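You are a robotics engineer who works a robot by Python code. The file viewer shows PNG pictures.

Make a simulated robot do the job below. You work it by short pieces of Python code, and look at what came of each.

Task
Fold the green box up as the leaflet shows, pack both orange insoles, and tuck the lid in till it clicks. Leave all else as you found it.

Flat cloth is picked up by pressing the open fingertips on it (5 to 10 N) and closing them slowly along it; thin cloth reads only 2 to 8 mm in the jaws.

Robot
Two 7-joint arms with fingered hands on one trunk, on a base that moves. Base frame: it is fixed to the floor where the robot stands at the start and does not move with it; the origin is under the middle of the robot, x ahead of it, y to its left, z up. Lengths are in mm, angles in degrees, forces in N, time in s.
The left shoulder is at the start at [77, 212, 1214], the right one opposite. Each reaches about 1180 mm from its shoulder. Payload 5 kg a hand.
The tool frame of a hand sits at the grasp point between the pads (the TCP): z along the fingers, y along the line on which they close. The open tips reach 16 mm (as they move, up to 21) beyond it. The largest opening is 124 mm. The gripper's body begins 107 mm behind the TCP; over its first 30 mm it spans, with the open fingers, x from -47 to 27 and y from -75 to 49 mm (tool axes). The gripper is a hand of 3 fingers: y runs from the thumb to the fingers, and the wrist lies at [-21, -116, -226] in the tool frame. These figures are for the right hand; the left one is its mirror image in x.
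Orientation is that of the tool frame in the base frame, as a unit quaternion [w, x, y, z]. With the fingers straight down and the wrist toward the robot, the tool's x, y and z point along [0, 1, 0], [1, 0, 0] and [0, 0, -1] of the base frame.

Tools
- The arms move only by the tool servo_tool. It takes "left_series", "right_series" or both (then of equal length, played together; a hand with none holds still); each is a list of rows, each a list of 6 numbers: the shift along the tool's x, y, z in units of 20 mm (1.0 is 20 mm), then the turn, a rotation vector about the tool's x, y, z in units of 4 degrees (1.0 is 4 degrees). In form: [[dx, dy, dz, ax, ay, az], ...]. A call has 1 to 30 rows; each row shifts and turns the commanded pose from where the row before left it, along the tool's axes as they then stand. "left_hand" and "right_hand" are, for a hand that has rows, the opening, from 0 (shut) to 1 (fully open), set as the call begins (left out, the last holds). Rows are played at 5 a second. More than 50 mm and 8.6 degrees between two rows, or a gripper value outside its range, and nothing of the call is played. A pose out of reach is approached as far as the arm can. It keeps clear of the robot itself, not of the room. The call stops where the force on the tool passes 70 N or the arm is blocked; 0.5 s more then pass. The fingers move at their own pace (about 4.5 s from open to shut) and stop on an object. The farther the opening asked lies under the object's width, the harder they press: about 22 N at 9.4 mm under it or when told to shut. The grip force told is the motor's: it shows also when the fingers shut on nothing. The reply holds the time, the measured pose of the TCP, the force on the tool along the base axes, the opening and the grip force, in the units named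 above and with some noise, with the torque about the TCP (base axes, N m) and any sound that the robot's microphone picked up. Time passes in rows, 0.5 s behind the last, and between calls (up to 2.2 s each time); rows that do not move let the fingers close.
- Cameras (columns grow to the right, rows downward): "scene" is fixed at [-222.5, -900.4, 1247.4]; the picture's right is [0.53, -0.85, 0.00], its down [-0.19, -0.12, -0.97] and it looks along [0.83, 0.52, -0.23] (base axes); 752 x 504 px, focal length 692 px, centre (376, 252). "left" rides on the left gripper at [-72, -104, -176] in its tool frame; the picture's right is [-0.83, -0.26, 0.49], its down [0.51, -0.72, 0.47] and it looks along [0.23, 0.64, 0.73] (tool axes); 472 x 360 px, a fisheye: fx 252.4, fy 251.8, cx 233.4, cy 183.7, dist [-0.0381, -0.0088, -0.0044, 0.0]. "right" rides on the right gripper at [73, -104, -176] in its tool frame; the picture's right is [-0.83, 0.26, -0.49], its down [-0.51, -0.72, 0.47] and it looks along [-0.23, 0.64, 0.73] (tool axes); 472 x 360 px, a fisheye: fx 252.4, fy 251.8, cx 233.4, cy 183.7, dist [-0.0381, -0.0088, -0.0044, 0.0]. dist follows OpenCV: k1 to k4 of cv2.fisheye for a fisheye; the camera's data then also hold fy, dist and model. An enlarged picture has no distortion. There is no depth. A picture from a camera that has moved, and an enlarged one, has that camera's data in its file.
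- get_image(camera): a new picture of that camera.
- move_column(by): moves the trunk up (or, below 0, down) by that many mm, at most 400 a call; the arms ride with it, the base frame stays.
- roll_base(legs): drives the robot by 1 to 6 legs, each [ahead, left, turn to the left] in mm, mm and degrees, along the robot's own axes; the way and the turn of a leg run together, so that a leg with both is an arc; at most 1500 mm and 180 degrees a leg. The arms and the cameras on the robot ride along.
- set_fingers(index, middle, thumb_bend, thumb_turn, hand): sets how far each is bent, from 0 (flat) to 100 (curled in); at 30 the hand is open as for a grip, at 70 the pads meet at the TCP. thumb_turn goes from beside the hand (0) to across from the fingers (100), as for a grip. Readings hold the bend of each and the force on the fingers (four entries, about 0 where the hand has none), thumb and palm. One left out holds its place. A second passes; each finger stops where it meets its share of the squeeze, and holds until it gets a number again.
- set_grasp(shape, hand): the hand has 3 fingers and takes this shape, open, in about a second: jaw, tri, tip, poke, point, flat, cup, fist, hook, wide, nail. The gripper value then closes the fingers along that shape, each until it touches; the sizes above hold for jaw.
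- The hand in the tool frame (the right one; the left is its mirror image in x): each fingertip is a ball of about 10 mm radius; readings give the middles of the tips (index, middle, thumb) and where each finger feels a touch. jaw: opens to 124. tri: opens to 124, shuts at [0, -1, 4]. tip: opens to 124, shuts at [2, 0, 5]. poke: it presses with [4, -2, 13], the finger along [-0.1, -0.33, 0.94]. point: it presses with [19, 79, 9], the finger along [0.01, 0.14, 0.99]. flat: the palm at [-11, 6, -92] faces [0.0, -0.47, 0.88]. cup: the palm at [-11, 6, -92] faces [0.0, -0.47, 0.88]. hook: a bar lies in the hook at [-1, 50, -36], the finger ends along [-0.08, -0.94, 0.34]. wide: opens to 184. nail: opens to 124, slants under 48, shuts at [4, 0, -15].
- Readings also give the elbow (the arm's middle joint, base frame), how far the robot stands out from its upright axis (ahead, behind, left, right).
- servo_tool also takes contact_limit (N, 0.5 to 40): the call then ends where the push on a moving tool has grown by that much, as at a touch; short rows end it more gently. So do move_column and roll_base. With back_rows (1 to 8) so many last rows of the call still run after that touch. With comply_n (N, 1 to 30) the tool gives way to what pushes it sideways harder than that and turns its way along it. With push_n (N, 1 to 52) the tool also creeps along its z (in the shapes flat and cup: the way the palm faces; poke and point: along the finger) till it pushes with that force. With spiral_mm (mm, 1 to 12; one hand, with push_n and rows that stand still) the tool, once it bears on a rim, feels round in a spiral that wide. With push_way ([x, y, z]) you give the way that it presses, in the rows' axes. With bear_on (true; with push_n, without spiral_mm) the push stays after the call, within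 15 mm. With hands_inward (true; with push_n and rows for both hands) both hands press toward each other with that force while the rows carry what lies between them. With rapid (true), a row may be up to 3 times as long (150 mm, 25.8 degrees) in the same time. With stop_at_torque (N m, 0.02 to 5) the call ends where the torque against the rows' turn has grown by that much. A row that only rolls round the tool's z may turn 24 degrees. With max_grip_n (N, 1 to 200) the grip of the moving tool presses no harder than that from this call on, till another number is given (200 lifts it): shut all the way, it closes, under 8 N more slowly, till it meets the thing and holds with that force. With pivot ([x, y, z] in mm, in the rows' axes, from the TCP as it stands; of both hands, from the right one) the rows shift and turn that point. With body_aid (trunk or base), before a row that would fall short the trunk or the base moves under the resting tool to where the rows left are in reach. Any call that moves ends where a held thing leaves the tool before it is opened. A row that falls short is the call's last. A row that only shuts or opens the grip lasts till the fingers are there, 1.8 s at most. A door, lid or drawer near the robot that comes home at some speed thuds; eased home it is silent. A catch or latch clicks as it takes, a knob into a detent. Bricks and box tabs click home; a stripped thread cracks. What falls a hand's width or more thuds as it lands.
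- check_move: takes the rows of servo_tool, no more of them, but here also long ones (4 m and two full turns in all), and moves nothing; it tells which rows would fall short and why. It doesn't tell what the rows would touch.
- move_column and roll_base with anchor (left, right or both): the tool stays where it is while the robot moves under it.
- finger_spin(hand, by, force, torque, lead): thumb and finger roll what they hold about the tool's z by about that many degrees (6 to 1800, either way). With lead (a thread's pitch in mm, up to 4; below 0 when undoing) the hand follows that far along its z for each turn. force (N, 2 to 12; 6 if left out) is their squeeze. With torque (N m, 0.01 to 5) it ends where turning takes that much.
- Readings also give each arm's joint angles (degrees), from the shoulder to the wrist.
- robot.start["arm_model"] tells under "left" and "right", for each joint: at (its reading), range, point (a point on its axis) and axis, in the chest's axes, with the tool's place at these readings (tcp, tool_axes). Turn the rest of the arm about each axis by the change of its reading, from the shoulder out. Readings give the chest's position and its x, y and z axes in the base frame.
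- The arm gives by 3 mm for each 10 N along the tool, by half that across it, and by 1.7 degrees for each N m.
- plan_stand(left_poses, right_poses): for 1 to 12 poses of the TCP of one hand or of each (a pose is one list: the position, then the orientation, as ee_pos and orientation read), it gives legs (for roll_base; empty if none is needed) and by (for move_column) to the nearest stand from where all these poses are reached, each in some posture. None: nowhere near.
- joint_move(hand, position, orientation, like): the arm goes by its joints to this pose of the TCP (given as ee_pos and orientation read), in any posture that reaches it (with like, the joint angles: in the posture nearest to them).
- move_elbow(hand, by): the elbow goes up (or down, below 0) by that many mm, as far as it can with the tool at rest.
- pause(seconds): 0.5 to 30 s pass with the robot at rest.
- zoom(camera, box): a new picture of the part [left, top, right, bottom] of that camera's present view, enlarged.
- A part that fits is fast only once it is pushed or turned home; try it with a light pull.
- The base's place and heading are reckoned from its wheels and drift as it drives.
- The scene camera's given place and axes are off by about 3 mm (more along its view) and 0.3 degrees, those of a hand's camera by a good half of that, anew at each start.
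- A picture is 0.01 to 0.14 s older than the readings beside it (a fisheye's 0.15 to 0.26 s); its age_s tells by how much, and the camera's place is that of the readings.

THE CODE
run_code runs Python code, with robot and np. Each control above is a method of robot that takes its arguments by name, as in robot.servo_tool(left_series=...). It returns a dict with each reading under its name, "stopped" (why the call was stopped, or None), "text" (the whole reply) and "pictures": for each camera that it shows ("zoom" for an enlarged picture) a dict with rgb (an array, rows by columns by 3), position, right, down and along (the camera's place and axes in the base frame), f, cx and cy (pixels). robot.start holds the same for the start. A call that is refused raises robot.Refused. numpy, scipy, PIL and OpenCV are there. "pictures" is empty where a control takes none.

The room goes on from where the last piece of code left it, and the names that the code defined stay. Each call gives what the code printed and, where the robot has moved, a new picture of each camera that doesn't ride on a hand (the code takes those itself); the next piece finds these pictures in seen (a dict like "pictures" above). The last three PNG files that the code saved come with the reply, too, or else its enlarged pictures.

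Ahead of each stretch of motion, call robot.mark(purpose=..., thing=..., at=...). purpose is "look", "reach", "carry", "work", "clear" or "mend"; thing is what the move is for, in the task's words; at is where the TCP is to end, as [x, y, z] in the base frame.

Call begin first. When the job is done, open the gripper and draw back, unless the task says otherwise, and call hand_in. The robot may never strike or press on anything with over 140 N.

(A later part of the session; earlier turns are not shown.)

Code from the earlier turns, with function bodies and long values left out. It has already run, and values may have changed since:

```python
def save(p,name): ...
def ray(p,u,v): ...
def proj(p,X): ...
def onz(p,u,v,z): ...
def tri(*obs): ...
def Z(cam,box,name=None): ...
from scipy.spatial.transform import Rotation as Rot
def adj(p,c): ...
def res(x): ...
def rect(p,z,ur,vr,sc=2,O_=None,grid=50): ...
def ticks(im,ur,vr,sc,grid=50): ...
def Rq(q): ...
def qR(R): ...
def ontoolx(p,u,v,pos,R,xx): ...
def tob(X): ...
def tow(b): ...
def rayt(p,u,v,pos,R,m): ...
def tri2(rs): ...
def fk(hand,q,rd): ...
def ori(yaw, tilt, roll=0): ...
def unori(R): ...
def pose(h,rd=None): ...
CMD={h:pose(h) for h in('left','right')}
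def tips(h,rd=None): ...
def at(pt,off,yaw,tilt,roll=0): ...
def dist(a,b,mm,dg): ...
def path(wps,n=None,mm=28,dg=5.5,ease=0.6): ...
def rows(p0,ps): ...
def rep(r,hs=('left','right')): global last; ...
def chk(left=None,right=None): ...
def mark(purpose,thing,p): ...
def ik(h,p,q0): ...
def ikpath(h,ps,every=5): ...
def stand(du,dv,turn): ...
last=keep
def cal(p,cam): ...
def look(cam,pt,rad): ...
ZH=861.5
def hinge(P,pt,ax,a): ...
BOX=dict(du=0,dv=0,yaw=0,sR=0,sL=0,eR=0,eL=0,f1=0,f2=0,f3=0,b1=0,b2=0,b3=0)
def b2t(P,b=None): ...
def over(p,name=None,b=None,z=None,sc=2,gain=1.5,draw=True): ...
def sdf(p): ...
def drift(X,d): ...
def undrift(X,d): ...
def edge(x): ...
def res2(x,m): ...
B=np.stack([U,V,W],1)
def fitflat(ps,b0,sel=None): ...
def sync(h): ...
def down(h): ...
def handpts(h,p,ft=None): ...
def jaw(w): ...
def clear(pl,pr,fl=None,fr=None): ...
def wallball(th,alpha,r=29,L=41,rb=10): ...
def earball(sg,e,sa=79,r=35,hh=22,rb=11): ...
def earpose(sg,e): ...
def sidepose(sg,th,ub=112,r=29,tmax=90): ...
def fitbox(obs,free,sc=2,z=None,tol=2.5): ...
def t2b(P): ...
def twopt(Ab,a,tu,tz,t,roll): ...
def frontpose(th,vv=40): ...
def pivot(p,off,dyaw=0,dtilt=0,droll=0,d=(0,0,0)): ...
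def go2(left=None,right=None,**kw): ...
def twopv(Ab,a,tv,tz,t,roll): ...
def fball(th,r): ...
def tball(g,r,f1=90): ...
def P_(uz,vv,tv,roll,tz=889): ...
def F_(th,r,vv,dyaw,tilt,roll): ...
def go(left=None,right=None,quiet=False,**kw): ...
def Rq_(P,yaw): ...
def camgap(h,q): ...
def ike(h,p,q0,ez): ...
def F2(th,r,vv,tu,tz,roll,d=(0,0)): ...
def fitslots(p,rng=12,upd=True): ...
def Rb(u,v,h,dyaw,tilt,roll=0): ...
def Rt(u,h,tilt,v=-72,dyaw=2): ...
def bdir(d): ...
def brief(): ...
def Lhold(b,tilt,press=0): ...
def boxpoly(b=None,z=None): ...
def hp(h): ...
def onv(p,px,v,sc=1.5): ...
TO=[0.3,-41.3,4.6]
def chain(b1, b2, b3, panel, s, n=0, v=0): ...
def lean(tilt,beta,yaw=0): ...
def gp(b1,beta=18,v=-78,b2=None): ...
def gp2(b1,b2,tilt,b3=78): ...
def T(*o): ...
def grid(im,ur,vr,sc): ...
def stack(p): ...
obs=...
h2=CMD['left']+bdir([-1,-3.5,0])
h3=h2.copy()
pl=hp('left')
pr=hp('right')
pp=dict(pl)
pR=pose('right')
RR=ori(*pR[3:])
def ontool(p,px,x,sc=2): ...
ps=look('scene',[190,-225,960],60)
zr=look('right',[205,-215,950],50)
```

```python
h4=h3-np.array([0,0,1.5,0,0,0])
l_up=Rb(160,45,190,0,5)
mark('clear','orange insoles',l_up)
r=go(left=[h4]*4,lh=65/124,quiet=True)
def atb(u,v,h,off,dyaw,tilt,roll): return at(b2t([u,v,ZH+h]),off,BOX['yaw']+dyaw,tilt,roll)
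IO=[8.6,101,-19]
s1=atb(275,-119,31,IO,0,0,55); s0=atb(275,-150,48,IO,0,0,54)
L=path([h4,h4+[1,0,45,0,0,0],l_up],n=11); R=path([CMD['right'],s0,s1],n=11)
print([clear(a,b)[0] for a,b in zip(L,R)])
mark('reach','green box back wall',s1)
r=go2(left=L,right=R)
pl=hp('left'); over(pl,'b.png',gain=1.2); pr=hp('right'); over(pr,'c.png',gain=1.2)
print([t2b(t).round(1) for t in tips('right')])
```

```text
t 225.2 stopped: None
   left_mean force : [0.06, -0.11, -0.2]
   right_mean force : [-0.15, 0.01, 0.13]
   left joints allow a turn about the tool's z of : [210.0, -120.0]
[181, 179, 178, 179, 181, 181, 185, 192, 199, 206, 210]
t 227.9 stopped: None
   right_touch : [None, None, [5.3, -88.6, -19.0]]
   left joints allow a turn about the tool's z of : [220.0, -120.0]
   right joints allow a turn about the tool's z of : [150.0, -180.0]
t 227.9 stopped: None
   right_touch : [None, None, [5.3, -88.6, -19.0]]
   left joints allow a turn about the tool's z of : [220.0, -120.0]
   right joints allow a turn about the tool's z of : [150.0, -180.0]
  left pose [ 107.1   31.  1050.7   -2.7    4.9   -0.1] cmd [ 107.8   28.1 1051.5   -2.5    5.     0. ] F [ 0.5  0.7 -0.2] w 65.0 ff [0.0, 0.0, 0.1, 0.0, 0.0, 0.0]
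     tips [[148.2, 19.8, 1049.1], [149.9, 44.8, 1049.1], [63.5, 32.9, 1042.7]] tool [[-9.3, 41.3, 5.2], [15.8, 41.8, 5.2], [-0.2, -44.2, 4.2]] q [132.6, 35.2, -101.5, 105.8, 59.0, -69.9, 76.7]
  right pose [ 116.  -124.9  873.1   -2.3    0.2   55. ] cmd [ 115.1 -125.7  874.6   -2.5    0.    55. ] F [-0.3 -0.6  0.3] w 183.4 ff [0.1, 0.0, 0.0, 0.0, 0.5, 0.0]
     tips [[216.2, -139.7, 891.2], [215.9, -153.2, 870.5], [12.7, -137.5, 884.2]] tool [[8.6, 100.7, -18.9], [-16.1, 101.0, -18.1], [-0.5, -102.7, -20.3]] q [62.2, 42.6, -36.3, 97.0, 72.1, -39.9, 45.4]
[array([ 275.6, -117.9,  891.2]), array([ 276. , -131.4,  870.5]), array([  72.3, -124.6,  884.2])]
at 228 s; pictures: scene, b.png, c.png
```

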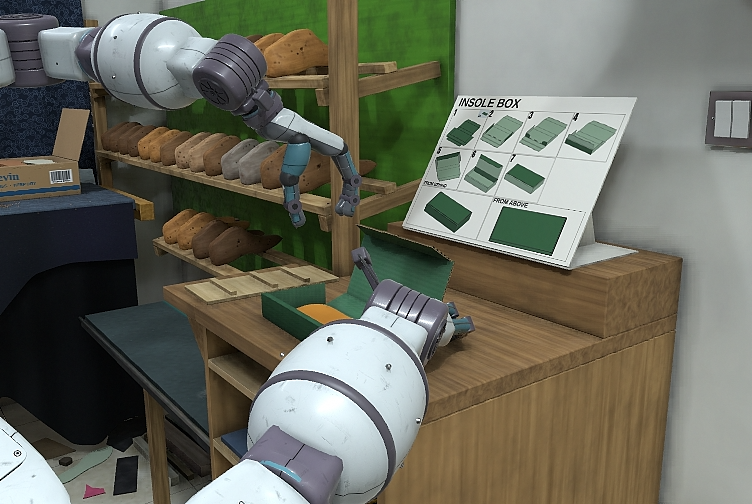

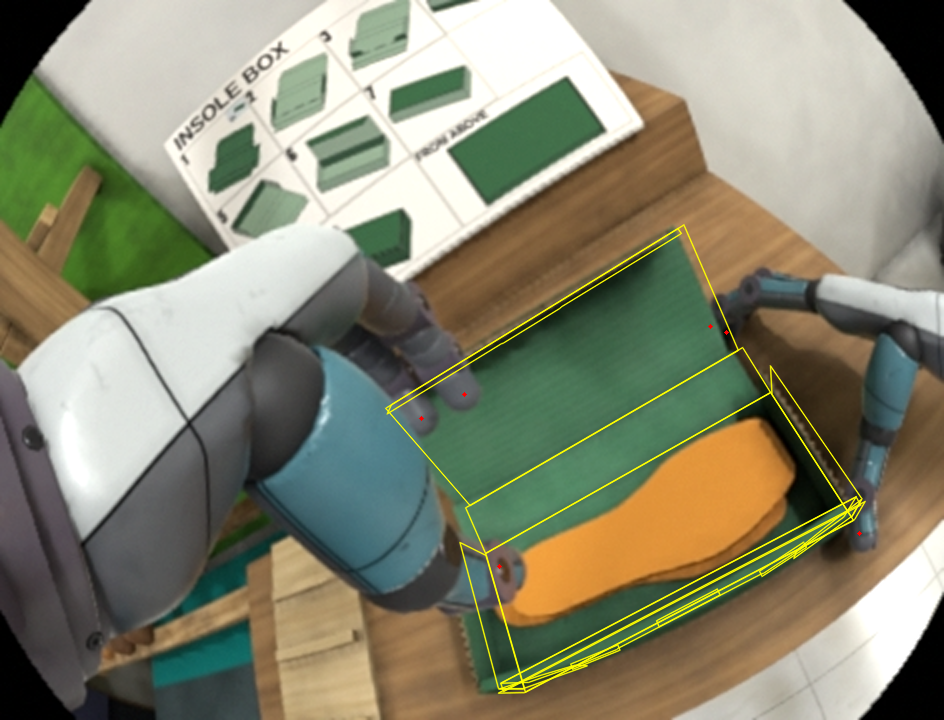

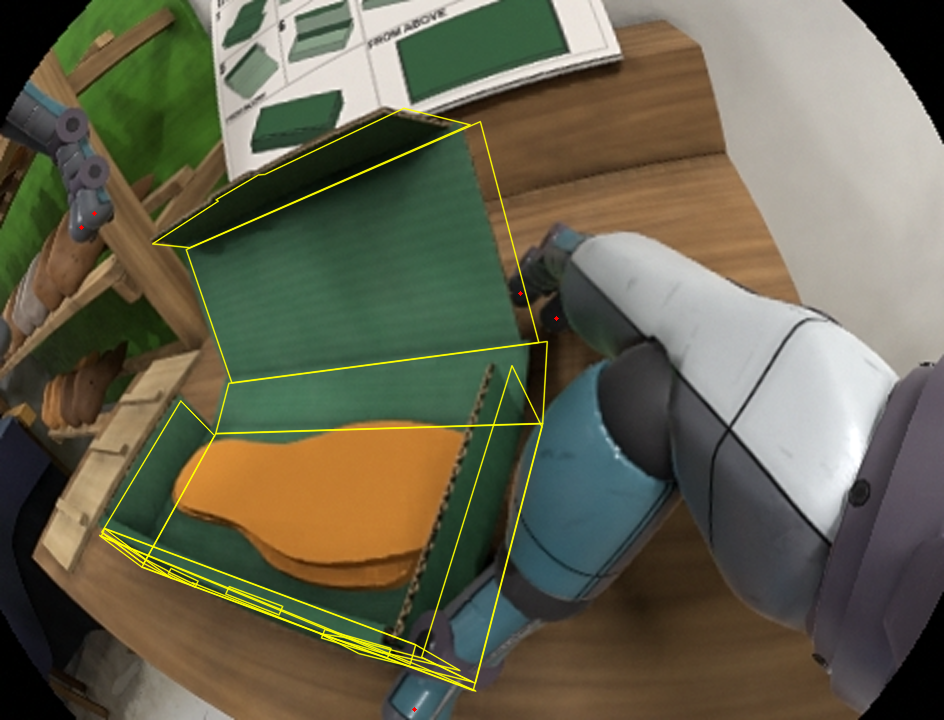

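```python
s2=pivot(CMD['right'],[5,-89,-19],dyaw=3.5,d=(0,0,1))
s3=s2+np.array([0,-8,9,0,0,0])
mark('work','green box back wall',s3)
r=go(right=path([CMD['right'],s2],n=2),quiet=True)
r=go(right=list(path([s2,s3],n=4,ease=0)),rh=158/184)
pl=hp('left'); over(pl,'b.png',gain=1.2); pr=hp('right'); over(pr,'c.png',gain=1.2)
print([t2b(t).round(1) for t in tips('right')])
```

```text
t 228.7 stopped: None
   right joints allow a turn about the tool's z of : [160.0, -180.0]
t 229.9 stopped: stopped in row 4 (right hand): the held thing left the tool; the commanded pose is now the measured one
   right_touch : [[13.7, 82.6, -14.1], None, None]
   right joints allow a turn about the tool's z of : [160.0, -180.0]
   stopped in row 4 (right hand) : the held thing left the tool; the commanded pose is now the measured one
  left pose [ 107.    30.8 1050.6   -2.7    4.9   -0.1] cmd [ 107.8   28.1 1051.5   -2.5    5.     0. ] F [0.5 0.5 0.4] w 65.0 ff [0.0, 0.0, 0.0, 0.1, 0.1, 0.0]
     tips [[148.1, 19.5, 1049.0], [149.8, 44.6, 1049.0], [63.4, 32.6, 1042.6]] tool [[-9.3, 41.3, 5.2], [15.8, 41.8, 5.2], [-0.2, -44.2, 4.2]] q [132.6, 35.2, -101.5, 105.8, 59.0, -69.9, 76.7]
  right pose [ 115.2 -128.5  883.     1.2    0.4   55.1] cmd [ 115.2 -128.5  883.     1.2    0.4   55.1] F [-0.  -0.2  0.3] w 170.3 ff [0.4, 0.1, 0.0, 0.0, 0.0, 0.1]
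     tips [[205.9, -131.1, 895.7], [208.2, -145.5, 876.0], [22.9, -139.3, 889.5]] tool [[7.9, 90.7, -10.3], [-16.5, 92.8, -10.9], [0.2, -92.4, -11.6]] q [63.6, 42.8, -36.1, 95.6, 78.1, -42.0, 39.5]
[array([ 264.9, -109.7,  895.7]), array([ 268., -124.,  876.]), array([  82.5, -125.9,  889.5])]
at 230 s; pictures: scene, b.png, c.png
```

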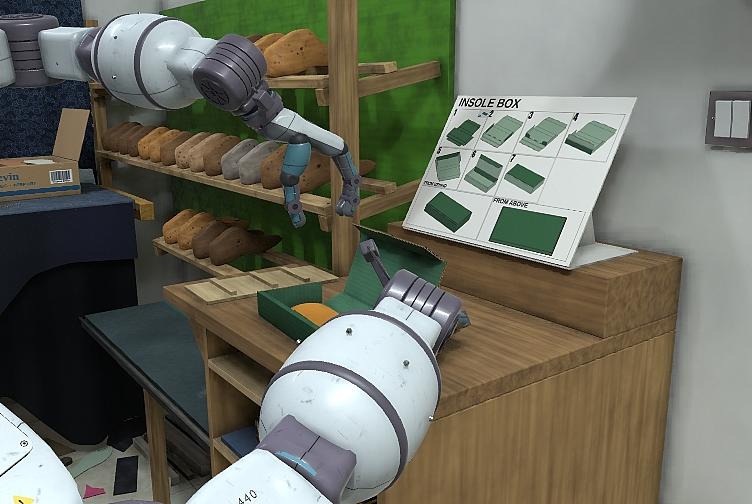

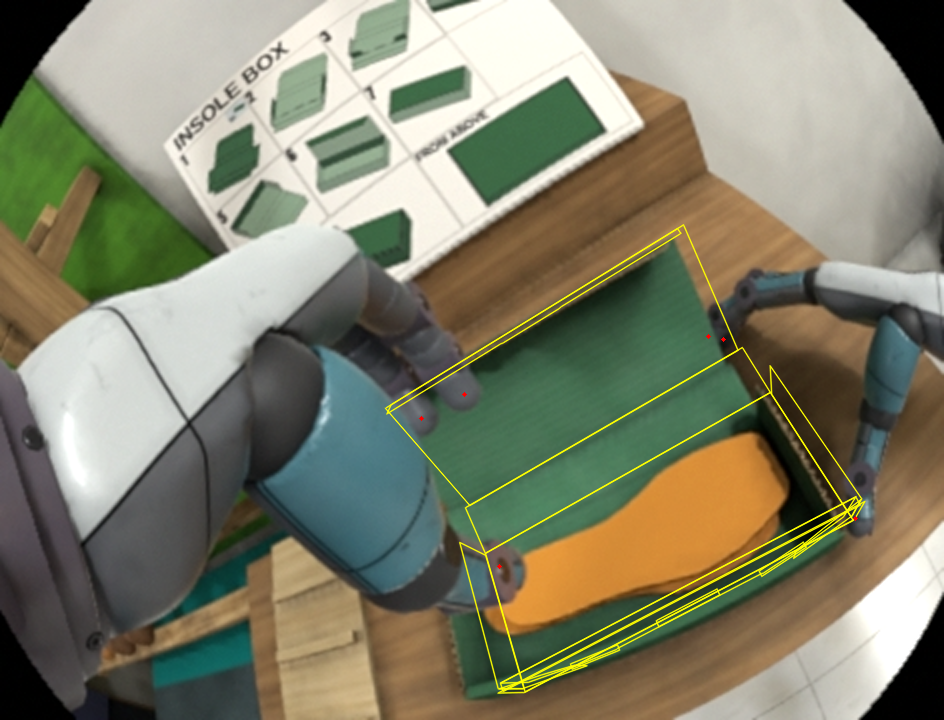

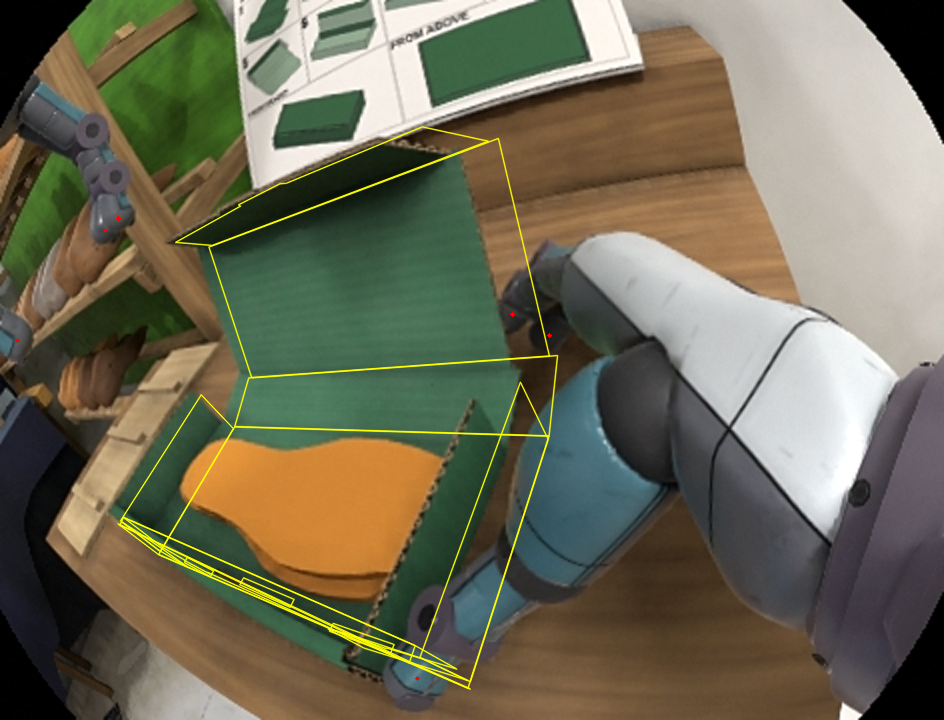

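```python
obs=[(pl,(845,516),'front',2),(pl,(466,697),'front',1),(pl,(675,239),'lid',2),(pl,(729,364),'back',2),(pr,(346,657),'front',2),(pr,(473,401),'sideR',2),(pr,(520,370),'back',2),(pr,(461,154),'lid',2),(pr,(380,139),'tuck',6),(pr,(167,243),'tuck',1),(pr,(190,395),'sideL',2)]
fitbox(obs,['du','dv','yaw','b1','b2','b3'],tol=6)
print(last['right_bend'],last['right_shape'],ontool(pr,(427,612),12))
pR=pose('right');RR=ori(*pR[3:]);print(ontool(pr,(427,612),12))
def orib(yaw,pitch,roll=55): return unori(Rot.from_euler('z',BOX['yaw']+yaw,degrees=True).as_matrix()@Rot.from_euler('y',-pitch,degrees=True).as_matrix()@ori(0,0,roll))
MO=[-16,93,-11];TO=[0,-68,3]
def mid(u,v,h,yaw,pitch): return at(b2t([u,v,ZH+h]),MO,*orib(yaw,pitch))
lp=Rb(90,-35,24,0,12)
for p in (mid(272,-116,12,17,0),mid(240,-116,33,17,3),mid(238,-116,33,4,4)):
    print(t2b(p[:3]+ori(*p[3:])@TO).round(1),clear(lp,p,fl=jaw(30),fr=[[9,102,-19],MO,TO]))
```

```text
{'du': -56.1, 'dv': 4.7, 'yaw': -4.5, 'b1': 18.9, 'b2': 49.2, 'b3': 69.6} res mm [-1.4  6.7  0.9  0.6 -2.2  1.5  0.2  0.4  2.7  2.3  1.  -2.3  1.5 -1.1  0.7 -0.6  0.4 -0.3 -1.5  0.3  0.6 -1.7]
Traceback (most recent call last):
  File "code134", line 2, in <module>
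    fitbox(obs,['du','dv','yaw','b1','b2','b3'],tol=6)
    ~~~~~~^^^^^^^^^^^^^^^^^^^^^^^^^^^^^^^^^^^^^^^^^^^^
  File "code47", line 7, in fitbox
    assert np.abs(s.fun).max()<tol
           ^^^^^^^^^^^^^^^^^^^^^^^
AssertionError
at 230 s; pictures: none, as the robot has not moved
```

```python
fitbox(obs[1:],['du','dv','yaw','b1','b2','b3'],tol=6)
pR=pose('right');RR=ori(*pR[3:]);print(last['right_bend'],last['right_shape'],ontool(pr,(427,612),12))
def orib(yaw,pitch,roll=55): return unori(Rot.from_euler('z',BOX['yaw']+yaw,degrees=True).as_matrix()@Rot.from_euler('y',-pitch,degrees=True).as_matrix()@ori(0,0,roll))
MO=np.array([-16,93,-11.]);TO=np.array([0,-68,3.])
def mid(u,v,h,yaw,pitch): return at(b2t([u,v,ZH+h]),MO,*orib(yaw,pitch))
lp=Rb(90,-35,24,0,12)
for p in (mid(272,-116,12,17,0),mid(240,-116,33,17,3),mid(238,-116,33,4,4)):
    print(t2b(p[:3]+ori(*p[3:])@TO).round(1),clear(lp,p,fl=jaw(30),fr=[[9,102,-19],MO,TO]))
over(pl,'b.png',gain=1.2); over(pr,'c.png',gain=1.2)
```

```text
{'du': -56.6, 'dv': 5.8, 'yaw': -5.0, 'b1': 20.3, 'b2': 47.0, 'b3': 71.5} res mm [-0.3  0.4 -1.9  1.4  0.8  1.2  1.2  3.  -0.1 -1.   0.4 -0.4  0.5 -0.7  0.   0.1 -1.  -0.1  0.7 -2.1]
[22.0, 21.0, 0.0, 100.0] wide [ 12.  -71.9 -30.5]
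[ 112.  -143.3  878.6] (80, 4, 2)
[  80.  -143.3  891.1] (85, 4, 2)
[  76.  -106.6  888.3] (50, 1, 2)
at 230 s; pictures: b.png, c.png
```

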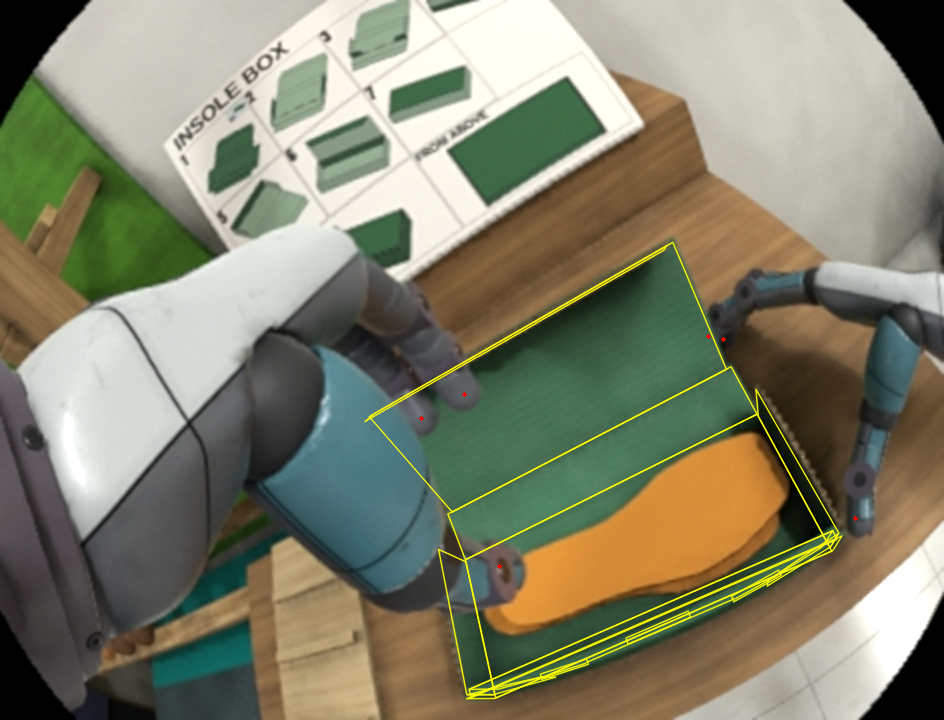

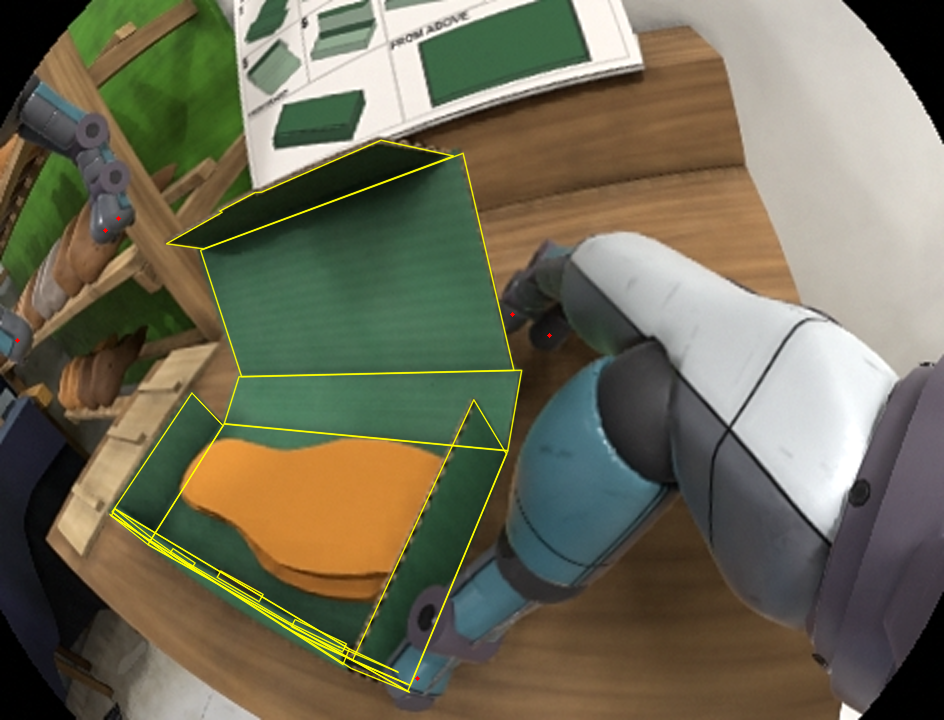

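```python
lp=Rb(89,-40,33,0,10)
ra=mid(276,-116,13,19,0); ra0=mid(281,-140,16,13,0)
L=path([CMD['left'],Rb(98,-25,100,0,9),Rb(89,-40,62,0,10),lp],n=11)
R=list(path([CMD['right'],ra0,ra],n=7))+[ra]*4
print([clear(a,b,fl=jaw(30))[0] for a,b in zip(L,R)],[t2b(t).round(0) for t in tips('right')])
mark('mend','green box front wall',lp)
r=go2(left=L,right=R,lh=26/124)
pl=hp('left'); over(pl,'b.png',gain=1.2); pr=hp('right'); over(pr,'c.png',gain=1.2)
print([t2b(t).round(1) for t in tips('right')],[t2b(t).round(1) for t in tips('left')])
```

```text
[204, 200, 193, 183, 167, 147, 128, 111, 104, 101, 100] [array([ 274., -126.,  896.]), array([ 278., -141.,  876.]), array([  92., -151.,  889.])]
t 233.7 stopped: None
   left_touch : [None, None, [0.0, -13.8, 5.7]]
   right_touch : [[17.1, 73.3, -34.0], None, None]
   left joints allow a turn about the tool's z of : [60.0, -90.0]
   right joints allow a turn about the tool's z of : [170.0, -110.0]
t 233.7 stopped: None
   left_touch : [None, None, [0.0, -13.8, 5.7]]
   right_touch : [[17.1, 73.3, -34.0], None, None]
   left joints allow a turn about the tool's z of : [60.0, -90.0]
   right joints allow a turn about the tool's z of : [170.0, -110.0]
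  left pose [ 32.3 -29.5 895.   -5.1   9.9   0.2] cmd [ 29.2 -28.8 894.5  -5.   10.    0. ] F [-1.5  0.9  0.3] w 26.0 ff [0.1, 0.1, 0.1, 0.0, 0.9, 0.0]
     tips [[53.8, -40.6, 894.0], [57.4, -15.4, 893.8], [9.1, -27.4, 888.1]] tool [[-9.1, 21.9, 4.8], [16.3, 23.2, 5.3], [0.1, -24.1, 2.8]] q [121.5, 30.5, -108.1, 115.4, 35.5, -72.5, 95.9]
  right pose [ 114.  -126.6  882.1   13.6   -0.1   54.8] cmd [ 114.2 -125.6  881.3   14.    -0.    55. ] F [ 0.9 -0.2  0.2] w 157.7 ff [0.7, 0.1, 0.0, 0.0, 0.0, 0.0]
     tips [[200.7, -106.4, 893.2], [204.1, -118.7, 872.2], [27.7, -153.7, 887.8]] tool [[8.6, 89.0, -7.3], [-15.9, 89.4, -5.6], [1.2, -90.3, -8.0]] q [67.6, 39.7, -35.8, 87.0, 93.9, -52.0, 18.9]
[array([ 266.7, -102.4,  893.2]), array([ 271.1, -114.3,  872.2]), array([  98.4, -164.6,  887.8])] [array([114.6, -49.6, 894. ]), array([116. , -24.2, 893.8]), array([ 68.9, -40.4, 888.1])]
at 234 s; pictures: scene, b.png, c.png
```

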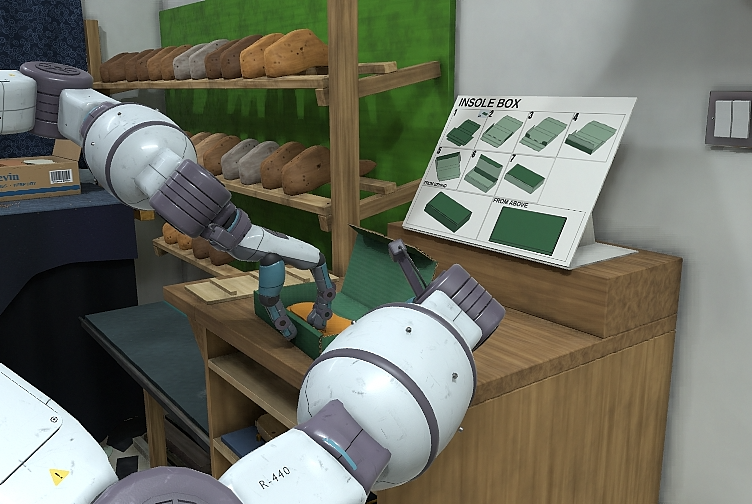

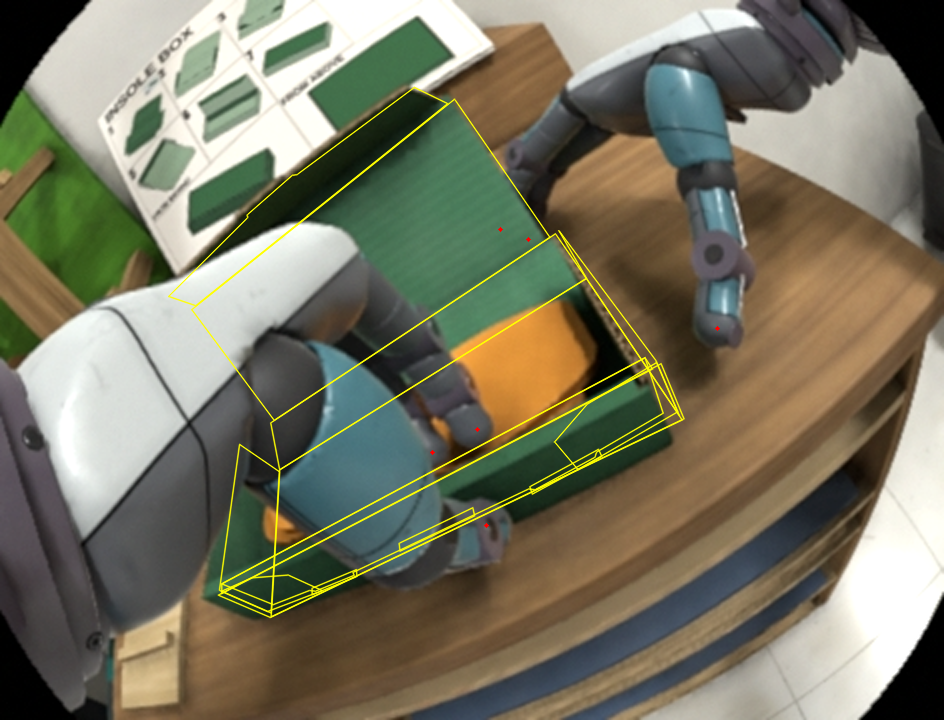

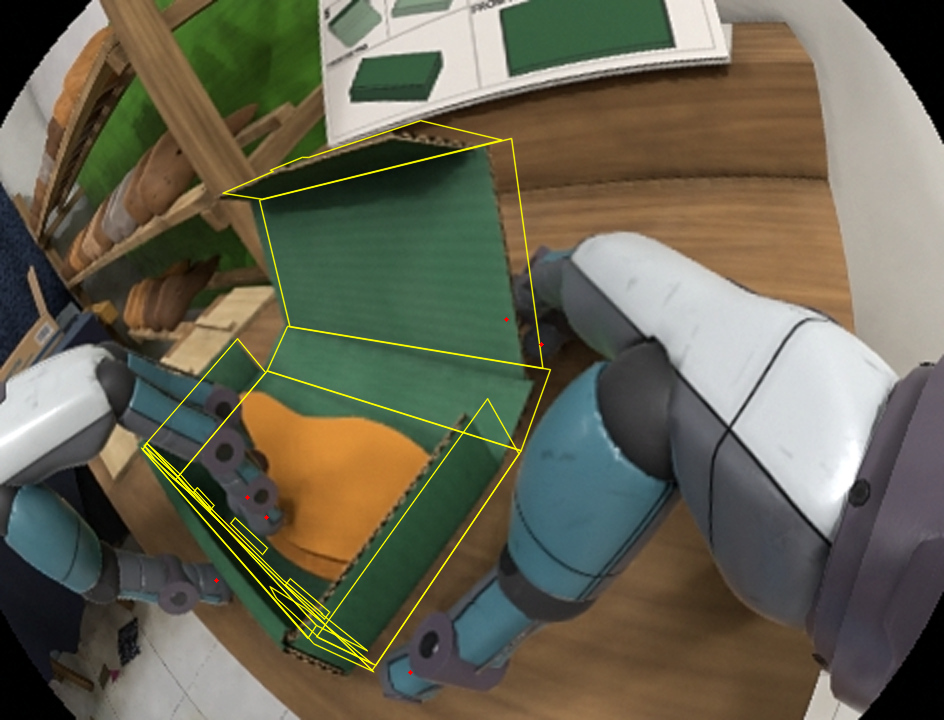

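```python
r=robot.set_fingers(index=11,middle=19,thumb_bend=33,hand='right')
lq=CMD['left']+np.array([-6,0,0,-1,-3,0])
r=go(left=list(path([CMD['left'],lq],n=2))+[lq]*3,lh=0,max_grip_n=18,quiet=True)
lq2=lq+np.array([0,0,-9,0,0,0])
r=go(left=path([lq,lq2],n=2))
pl=hp('left'); over(pl,'b.png',gain=1.2,draw=False); pr=hp('right'); over(pr,'c.png',gain=1.2,draw=False)
```

```text
t 236.5 stopped: None
   left_mean force : [0.35, 0.07, 0.35]
   left_touch : [[-8.2, 3.1, 3.7], [15.6, 3.6, 3.8], [0.1, -7.6, 3.8]]
   right_mean force : [1.65, 2.65, 6.87]
   right_touch : [None, None, [-27.3, -76.4, 7.0]]
   left joints allow a turn about the tool's z of : [60.0, -100.0]
t 237.3 stopped: None
   left_touch : [[-8.9, 3.8, 3.7], [14.6, 2.7, 4.7], [0.6, -7.2, 3.9]]
   right_touch : [None, None, [-28.6, -75.6, 6.8]]
   left joints allow a turn about the tool's z of : [60.0, -100.0]
  left pose [ 23.2 -28.9 892.9  -5.9   7.3  -0.2] cmd [ 23.2 -28.8 885.5  -6.    7.    0. ] F [-2.5  2.9 14.3] w 4.6 ff [13.2, 5.6, 0.0, 0.1, 20.5, 0.0]
     tips [[32.4, -38.5, 889.1], [36.7, -15.3, 889.9], [9.6, -27.4, 887.8]] tool [[-8.6, 9.6, 5.1], [14.9, 11.6, 4.5], [0.1, -14.2, 3.3]] q [121.3, 30.9, -107.5, 115.0, 38.7, -71.2, 93.5]
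  right pose [ 112.9 -125.6  886.2   13.    -0.9   54.9] cmd [ 114.2 -125.6  881.3   14.    -0.    55. ] F [0.5 2.6 5.8] w 161.0 ff [0.0, 0.1, 0.0, 0.0, 6.4, 0.1]
     tips [[215.8, -106.8, 904.3], [207.2, -110.9, 873.4], [48.9, -152.2, 871.0]] tool [[12.0, 104.3, -16.0], [-14.5, 95.2, 0.2], [-19.0, -68.3, 0.4]] q [68.0, 39.8, -36.0, 87.0, 93.8, -52.4, 19.7]
at 237 s; pictures: scene, b.png, c.png
```

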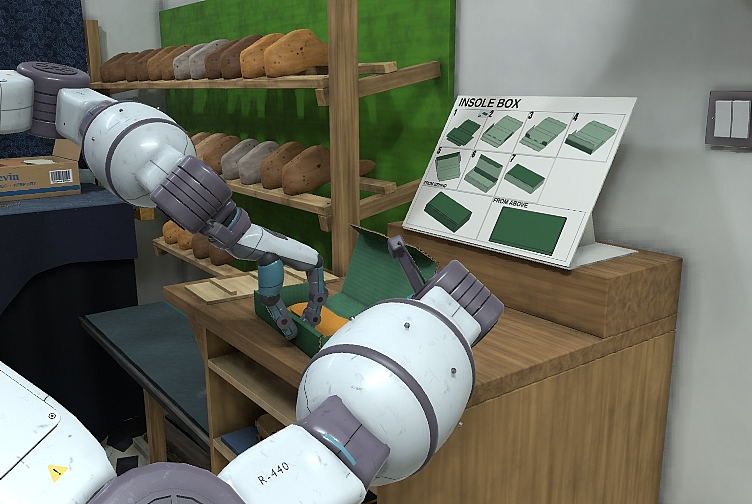

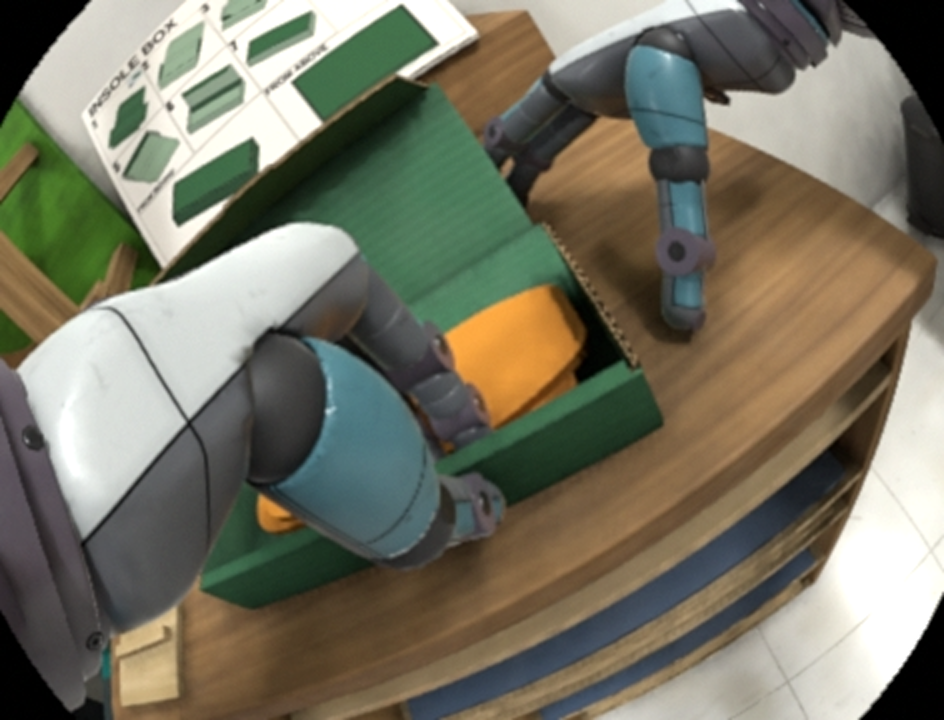

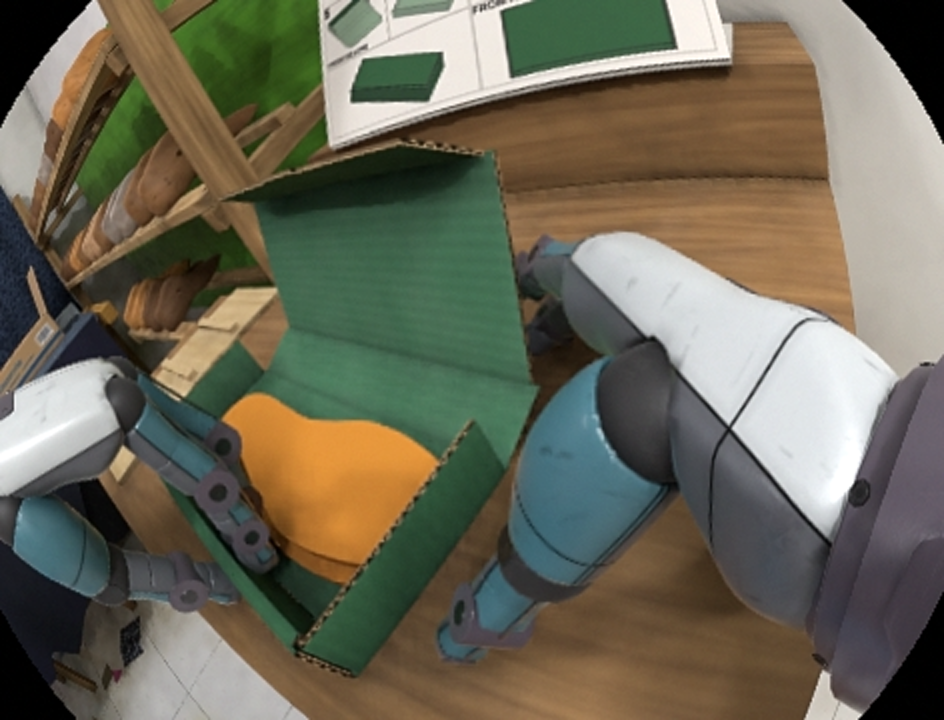

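```python
obs=[(pl,(640,368),'front',2),(pl,(661,421),'front',3),(pl,(202,588),'front',1),(pl,(437,86),'lid',2),(pl,(394,75),'tuck',6),(pr,(297,653),'front',2),(pr,(355,674),'front',3),(pr,(472,423),'sideR',2),(pr,(540,387),'back',2),(pr,(494,153),'lid',2),(pr,(401,141),'tuck',6),(pr,(221,200),'tuck',1),(pr,(237,344),'sideL',2)]
fitbox(obs,['du','dv','yaw','b1','b2','b3'],tol=5)
print([t2b(t).round(1) for t in tips('right')],[t2b(t).round(1) for t in tips('left')])
MO=np.array([-14.5,95.2,0.2]);TO=np.array([-20,-68.3,0.4])
def cor(b1,defl=0):
    a=np.radians(b1);return 211+43*np.cos(a)+10.8-defl,-114,43*np.sin(a)-4-3*(b1-20)/45
W=[CMD['right'],mid(268,-114,13,18,-1.5)]+[mid(*cor(b,d),17,pt) for b,d,pt in((24,0,-1.5),(38,2,0),(52,4,0.5),(66,5,1.5))]
R=path(W,n=11); lq3=lq2-np.array([0,0,4,0,0,0]); L=list(path([lq2,lq3],n=2))+[lq3]*9
print([t2b(p[:3]+ori(*p[3:])@TO).round(0) for p in W])
mark('work','green box back wall',W[-1])
r=go(left=L,right=R)
BOX.update(b1=66)
pl=hp('left'); over(pl,'b.png',gain=1.2); pr=hp('right'); over(pr,'c.png',gain=1.2)
print([t2b(t).round(1) for t in tips('right')])
```

```text
{'du': -61.8, 'dv': 13.1, 'yaw': -7.0, 'b1': 20.4, 'b2': 48.3, 'b3': 71.1} res mm [ 0.5  1.8  1.6  1.3  2.   1.   1.   1.2  1.3  1.8 -0.1 -0.3  0.5  1.2 -0.3 -2.6 -0.7 -1.2  1.1 -0.2 -0.1 -0.9 -2.  -1.  -0.2 -3. ]
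[array([ 291.3, -103.3,  904.3]), array([ 283.2, -108.5,  873.4]), array([ 131.2, -168.9,  871. ])] [array([100.9, -58. , 889.1]), array([102.3, -34.5, 889.9]), array([ 76.9, -49.8, 887.8])]
[array([ 133., -169.,  865.]), array([ 113., -167.,  874.]), array([ 106., -165.,  874.]), array([  98., -165.,  878.]), array([  89., -165.,  883.]), array([  79., -165.,  885.])]
t 240.0 stopped: None
   left_touch : [[-8.9, 1.9, 3.5], [14.9, 3.1, 3.2], [-0.2, -6.7, 4.1]]
   right_touch : [None, [-15.0, 93.4, -0.6], None]
   left joints allow a turn about the tool's z of : [60.0, -100.0]
   right joints allow a turn about the tool's z of : [160.0, -180.0]
  left pose [ 23.9 -30.1 891.2  -5.9   7.3  -0.2] cmd [ 23.2 -28.8 881.5  -6.    7.    0. ] F [-5.2  2.6 21.5] w 5.3 ff [13.3, 5.8, 0.0, 0.0, 24.1, 0.0]
     tips [[32.9, -40.0, 887.8], [36.0, -16.7, 888.9], [9.2, -28.4, 886.8]] tool [[-9.0, 9.4, 4.7], [14.5, 10.3, 3.6], [0.1, -15.3, 2.5]] q [121.2, 31.0, -107.4, 115.1, 38.6, -71.2, 93.5]
  right pose [  63.4 -119.   907.1   12.1    3.1   54.9] cmd [  62.5 -118.9  903.2   12.1    2.6   55. ] F [ 9.3 -0.8  1.6] w 162.5 ff [0.0, 9.1, 0.1, 0.0, 0.0, 0.0]
     tips [[166.6, -108.0, 929.3], [165.7, -112.9, 899.6], [-0.3, -147.6, 883.7]] tool [[12.0, 104.3, -16.0], [-15.0, 101.6, -2.8], [-27.5, -68.2, -2.2]] q [62.3, 45.4, -34.7, 100.2, 86.9, -45.4, 30.8]
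[array([ 242.6, -110.6,  929.3]), array([ 242.3, -115.6,  899.6]), array([  81.8, -170.3,  883.7])]
at 240 s; pictures: scene, b.png, c.png
```

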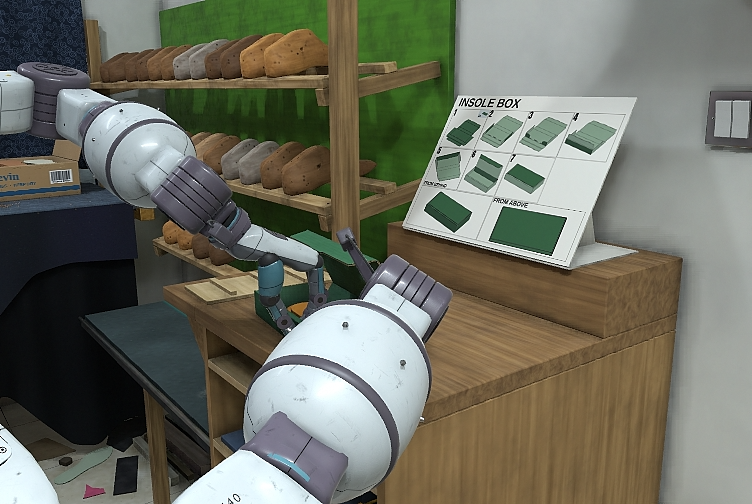

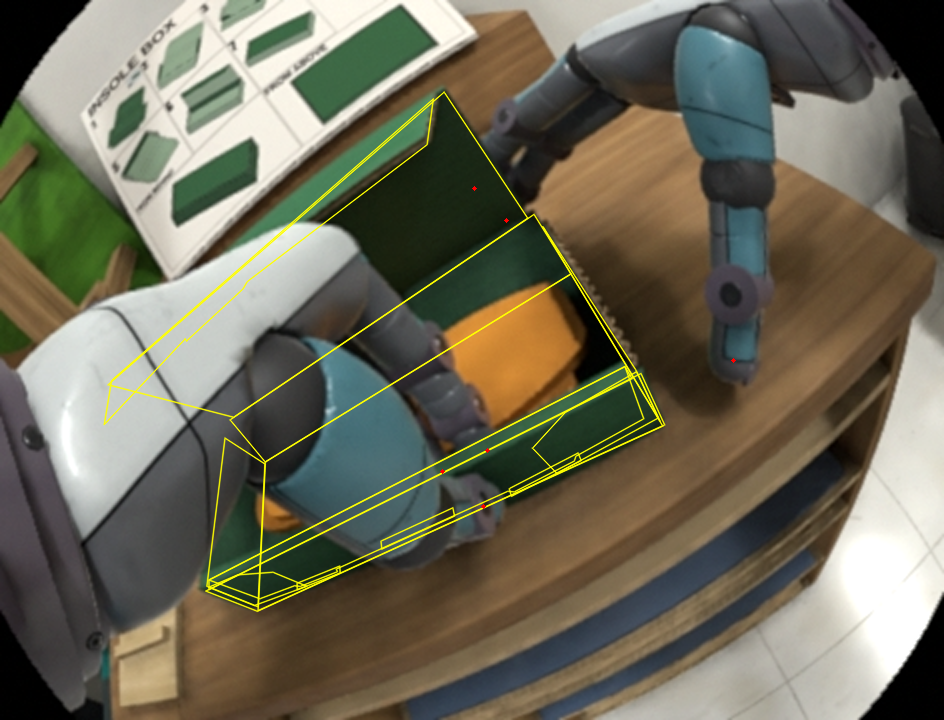

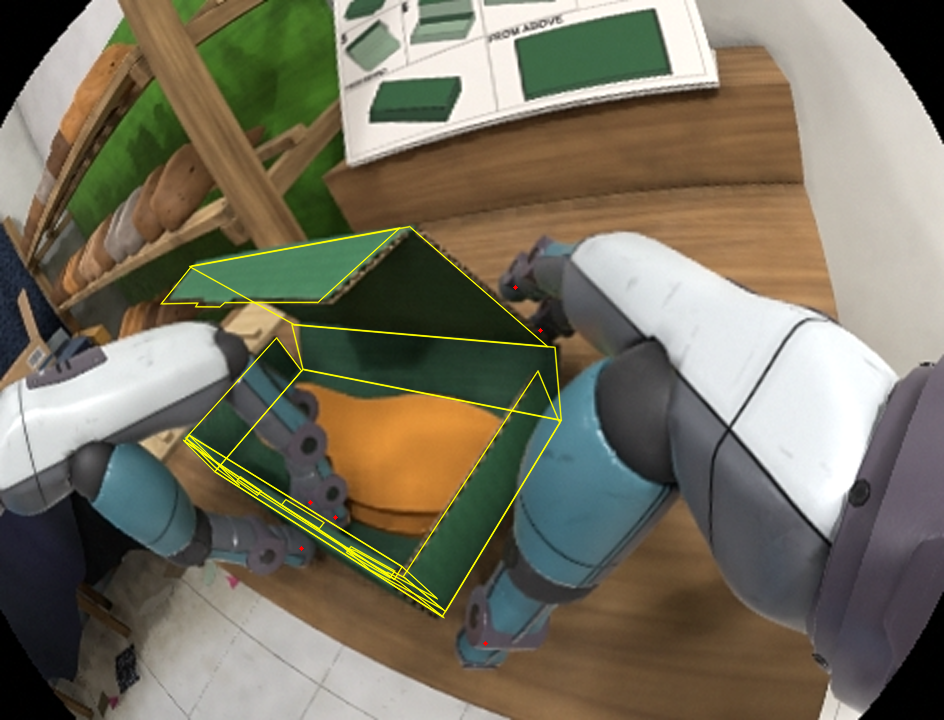

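```python
pR=pose('right');RR=ori(*pR[3:])
X,e=T((pr,2,475,608),(pl,2,731,293));print(RR.T@(X-pR[:3]),e,t2b(X))
X,e=T((pr,2,481,645),(pl,2,735,358));print(RR.T@(X-pR[:3]),e,t2b(X))
print(last['right_bend'])
zl=look('left',tips('right')[2]+[0,-20,15],60); over(zl,'b.png',sc=2,gain=1.3,draw=False)
zr=look('right',tips('right')[2]+[0,-10,8],50); over(zr,'c.png',sc=2,gain=1.3,draw=False)
```

```text
[ -6.6 -63.8 -26.8] [1.2, 1.2] [  87.5 -177.2  915.1]
[-25.2 -69.9  -3.8] [0.1, 0.1] [  80.1 -170.8  886.5]
[11.0, 17.0, 23.0, 100.0]
at 240 s; pictures: b.png, c.png
```

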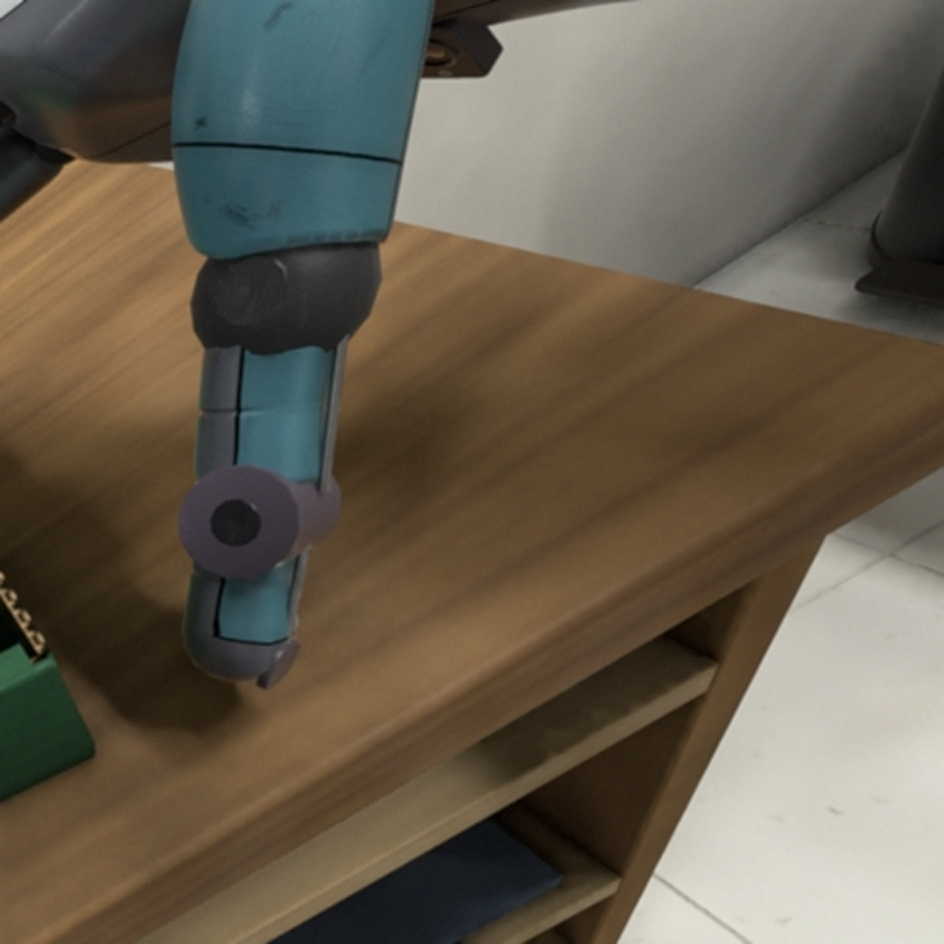

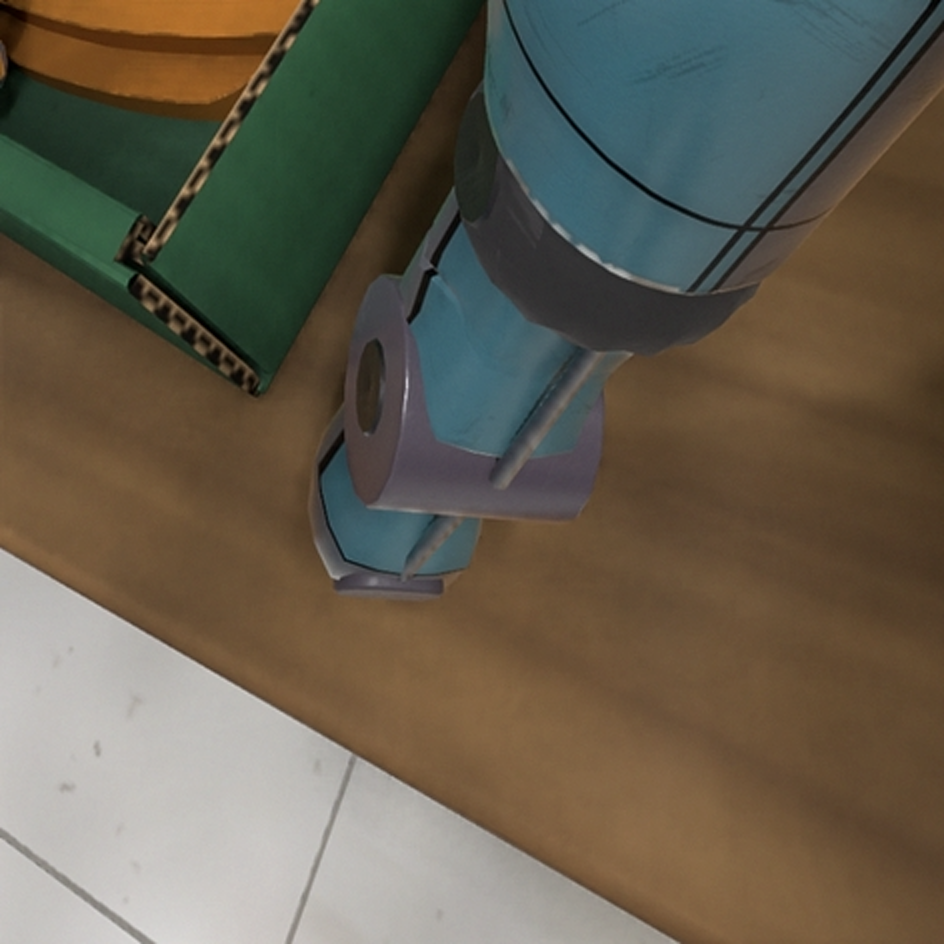

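```python
MO2=np.array([-15,97,-1.]);TO2=np.array([-27.5,-68.2,-2.2])
c=CMD['right'];P0=c[:3]+ori(*c[3:])@MO2
Rn2=Rot.from_euler('z',-17.5,degrees=True).as_matrix()@Rot.from_rotvec(np.radians(1.6)*np.array([-np.sin(np.radians(12)),np.cos(np.radians(12)),0])).as_matrix()@ori(*c[3:])
sw=at(P0+[0,0,-2],MO2,*unori(Rn2))
print(t2b(c[:3]+ori(*c[3:])@TO2),t2b(sw[:3]+Rn2@TO2),clear(pose('left'),sw+[0,0,4,0,0,0]))
mark('work','green box back wall',sw)
r=go(right=path([c,sw],n=6))
pl=hp('left'); over(pl,'b.png',gain=1.2); pr=hp('right'); over(pr,'c.png',gain=1.2)
print([t2b(t).round(1) for t in tips('right')])
```

```text
[  81.1 -170.7  880.2] [  71.1 -121.4  882.8] (43, 0, 1)
t 241.8 stopped: None
   left_touch : [[-8.5, 2.2, 3.7], [14.7, 3.1, 2.9], [0.0, -7.1, 4.5]]
   right_touch : [None, [-19.4, 91.9, -2.6], [-24.4, -56.1, -17.2]]
   right joints allow a turn about the tool's z of : [130.0, -20.0]
  left pose [ 23.9 -30.1 891.3  -5.9   7.3  -0.2] cmd [ 23.2 -28.8 881.5  -6.    7.    0. ] F [-3.6  3.5 20.6] w 5.3 ff [13.5, 6.0, 0.0, 0.1, 23.7, 0.0]
     tips [[32.7, -40.1, 887.1], [37.2, -16.3, 888.2], [9.6, -28.8, 886.2]] tool [[-9.1, 9.1, 5.4], [15.1, 11.3, 4.5], [-0.2, -14.9, 3.2]] q [121.1, 30.9, -107.5, 115.0, 38.5, -71.1, 93.5]
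  right pose [ 64.4 -90.7 910.7  -5.8   2.1  54.8] cmd [ 65.  -89.2 903.9  -7.7  -0.2  54.9] F [ 8.6 -1.7  6.7] w 164.6 ff [0.0, 10.5, 0.0, 0.0, 0.3, 0.1]
     tips [[166.6, -110.3, 931.9], [160.6, -116.1, 899.4], [-6.3, -102.6, 887.3]] tool [[12.0, 104.3, -16.0], [-18.2, 98.4, -2.7], [-30.1, -69.1, -4.5]] q [58.0, 43.6, -34.4, 110.6, 52.7, -42.9, 67.1]
[array([ 242.9, -112.8,  931.9]), array([ 237.6, -119.3,  899.4]), array([  70.3, -126.5,  887.3])]
at 242 s; pictures: scene, b.png, c.png
```

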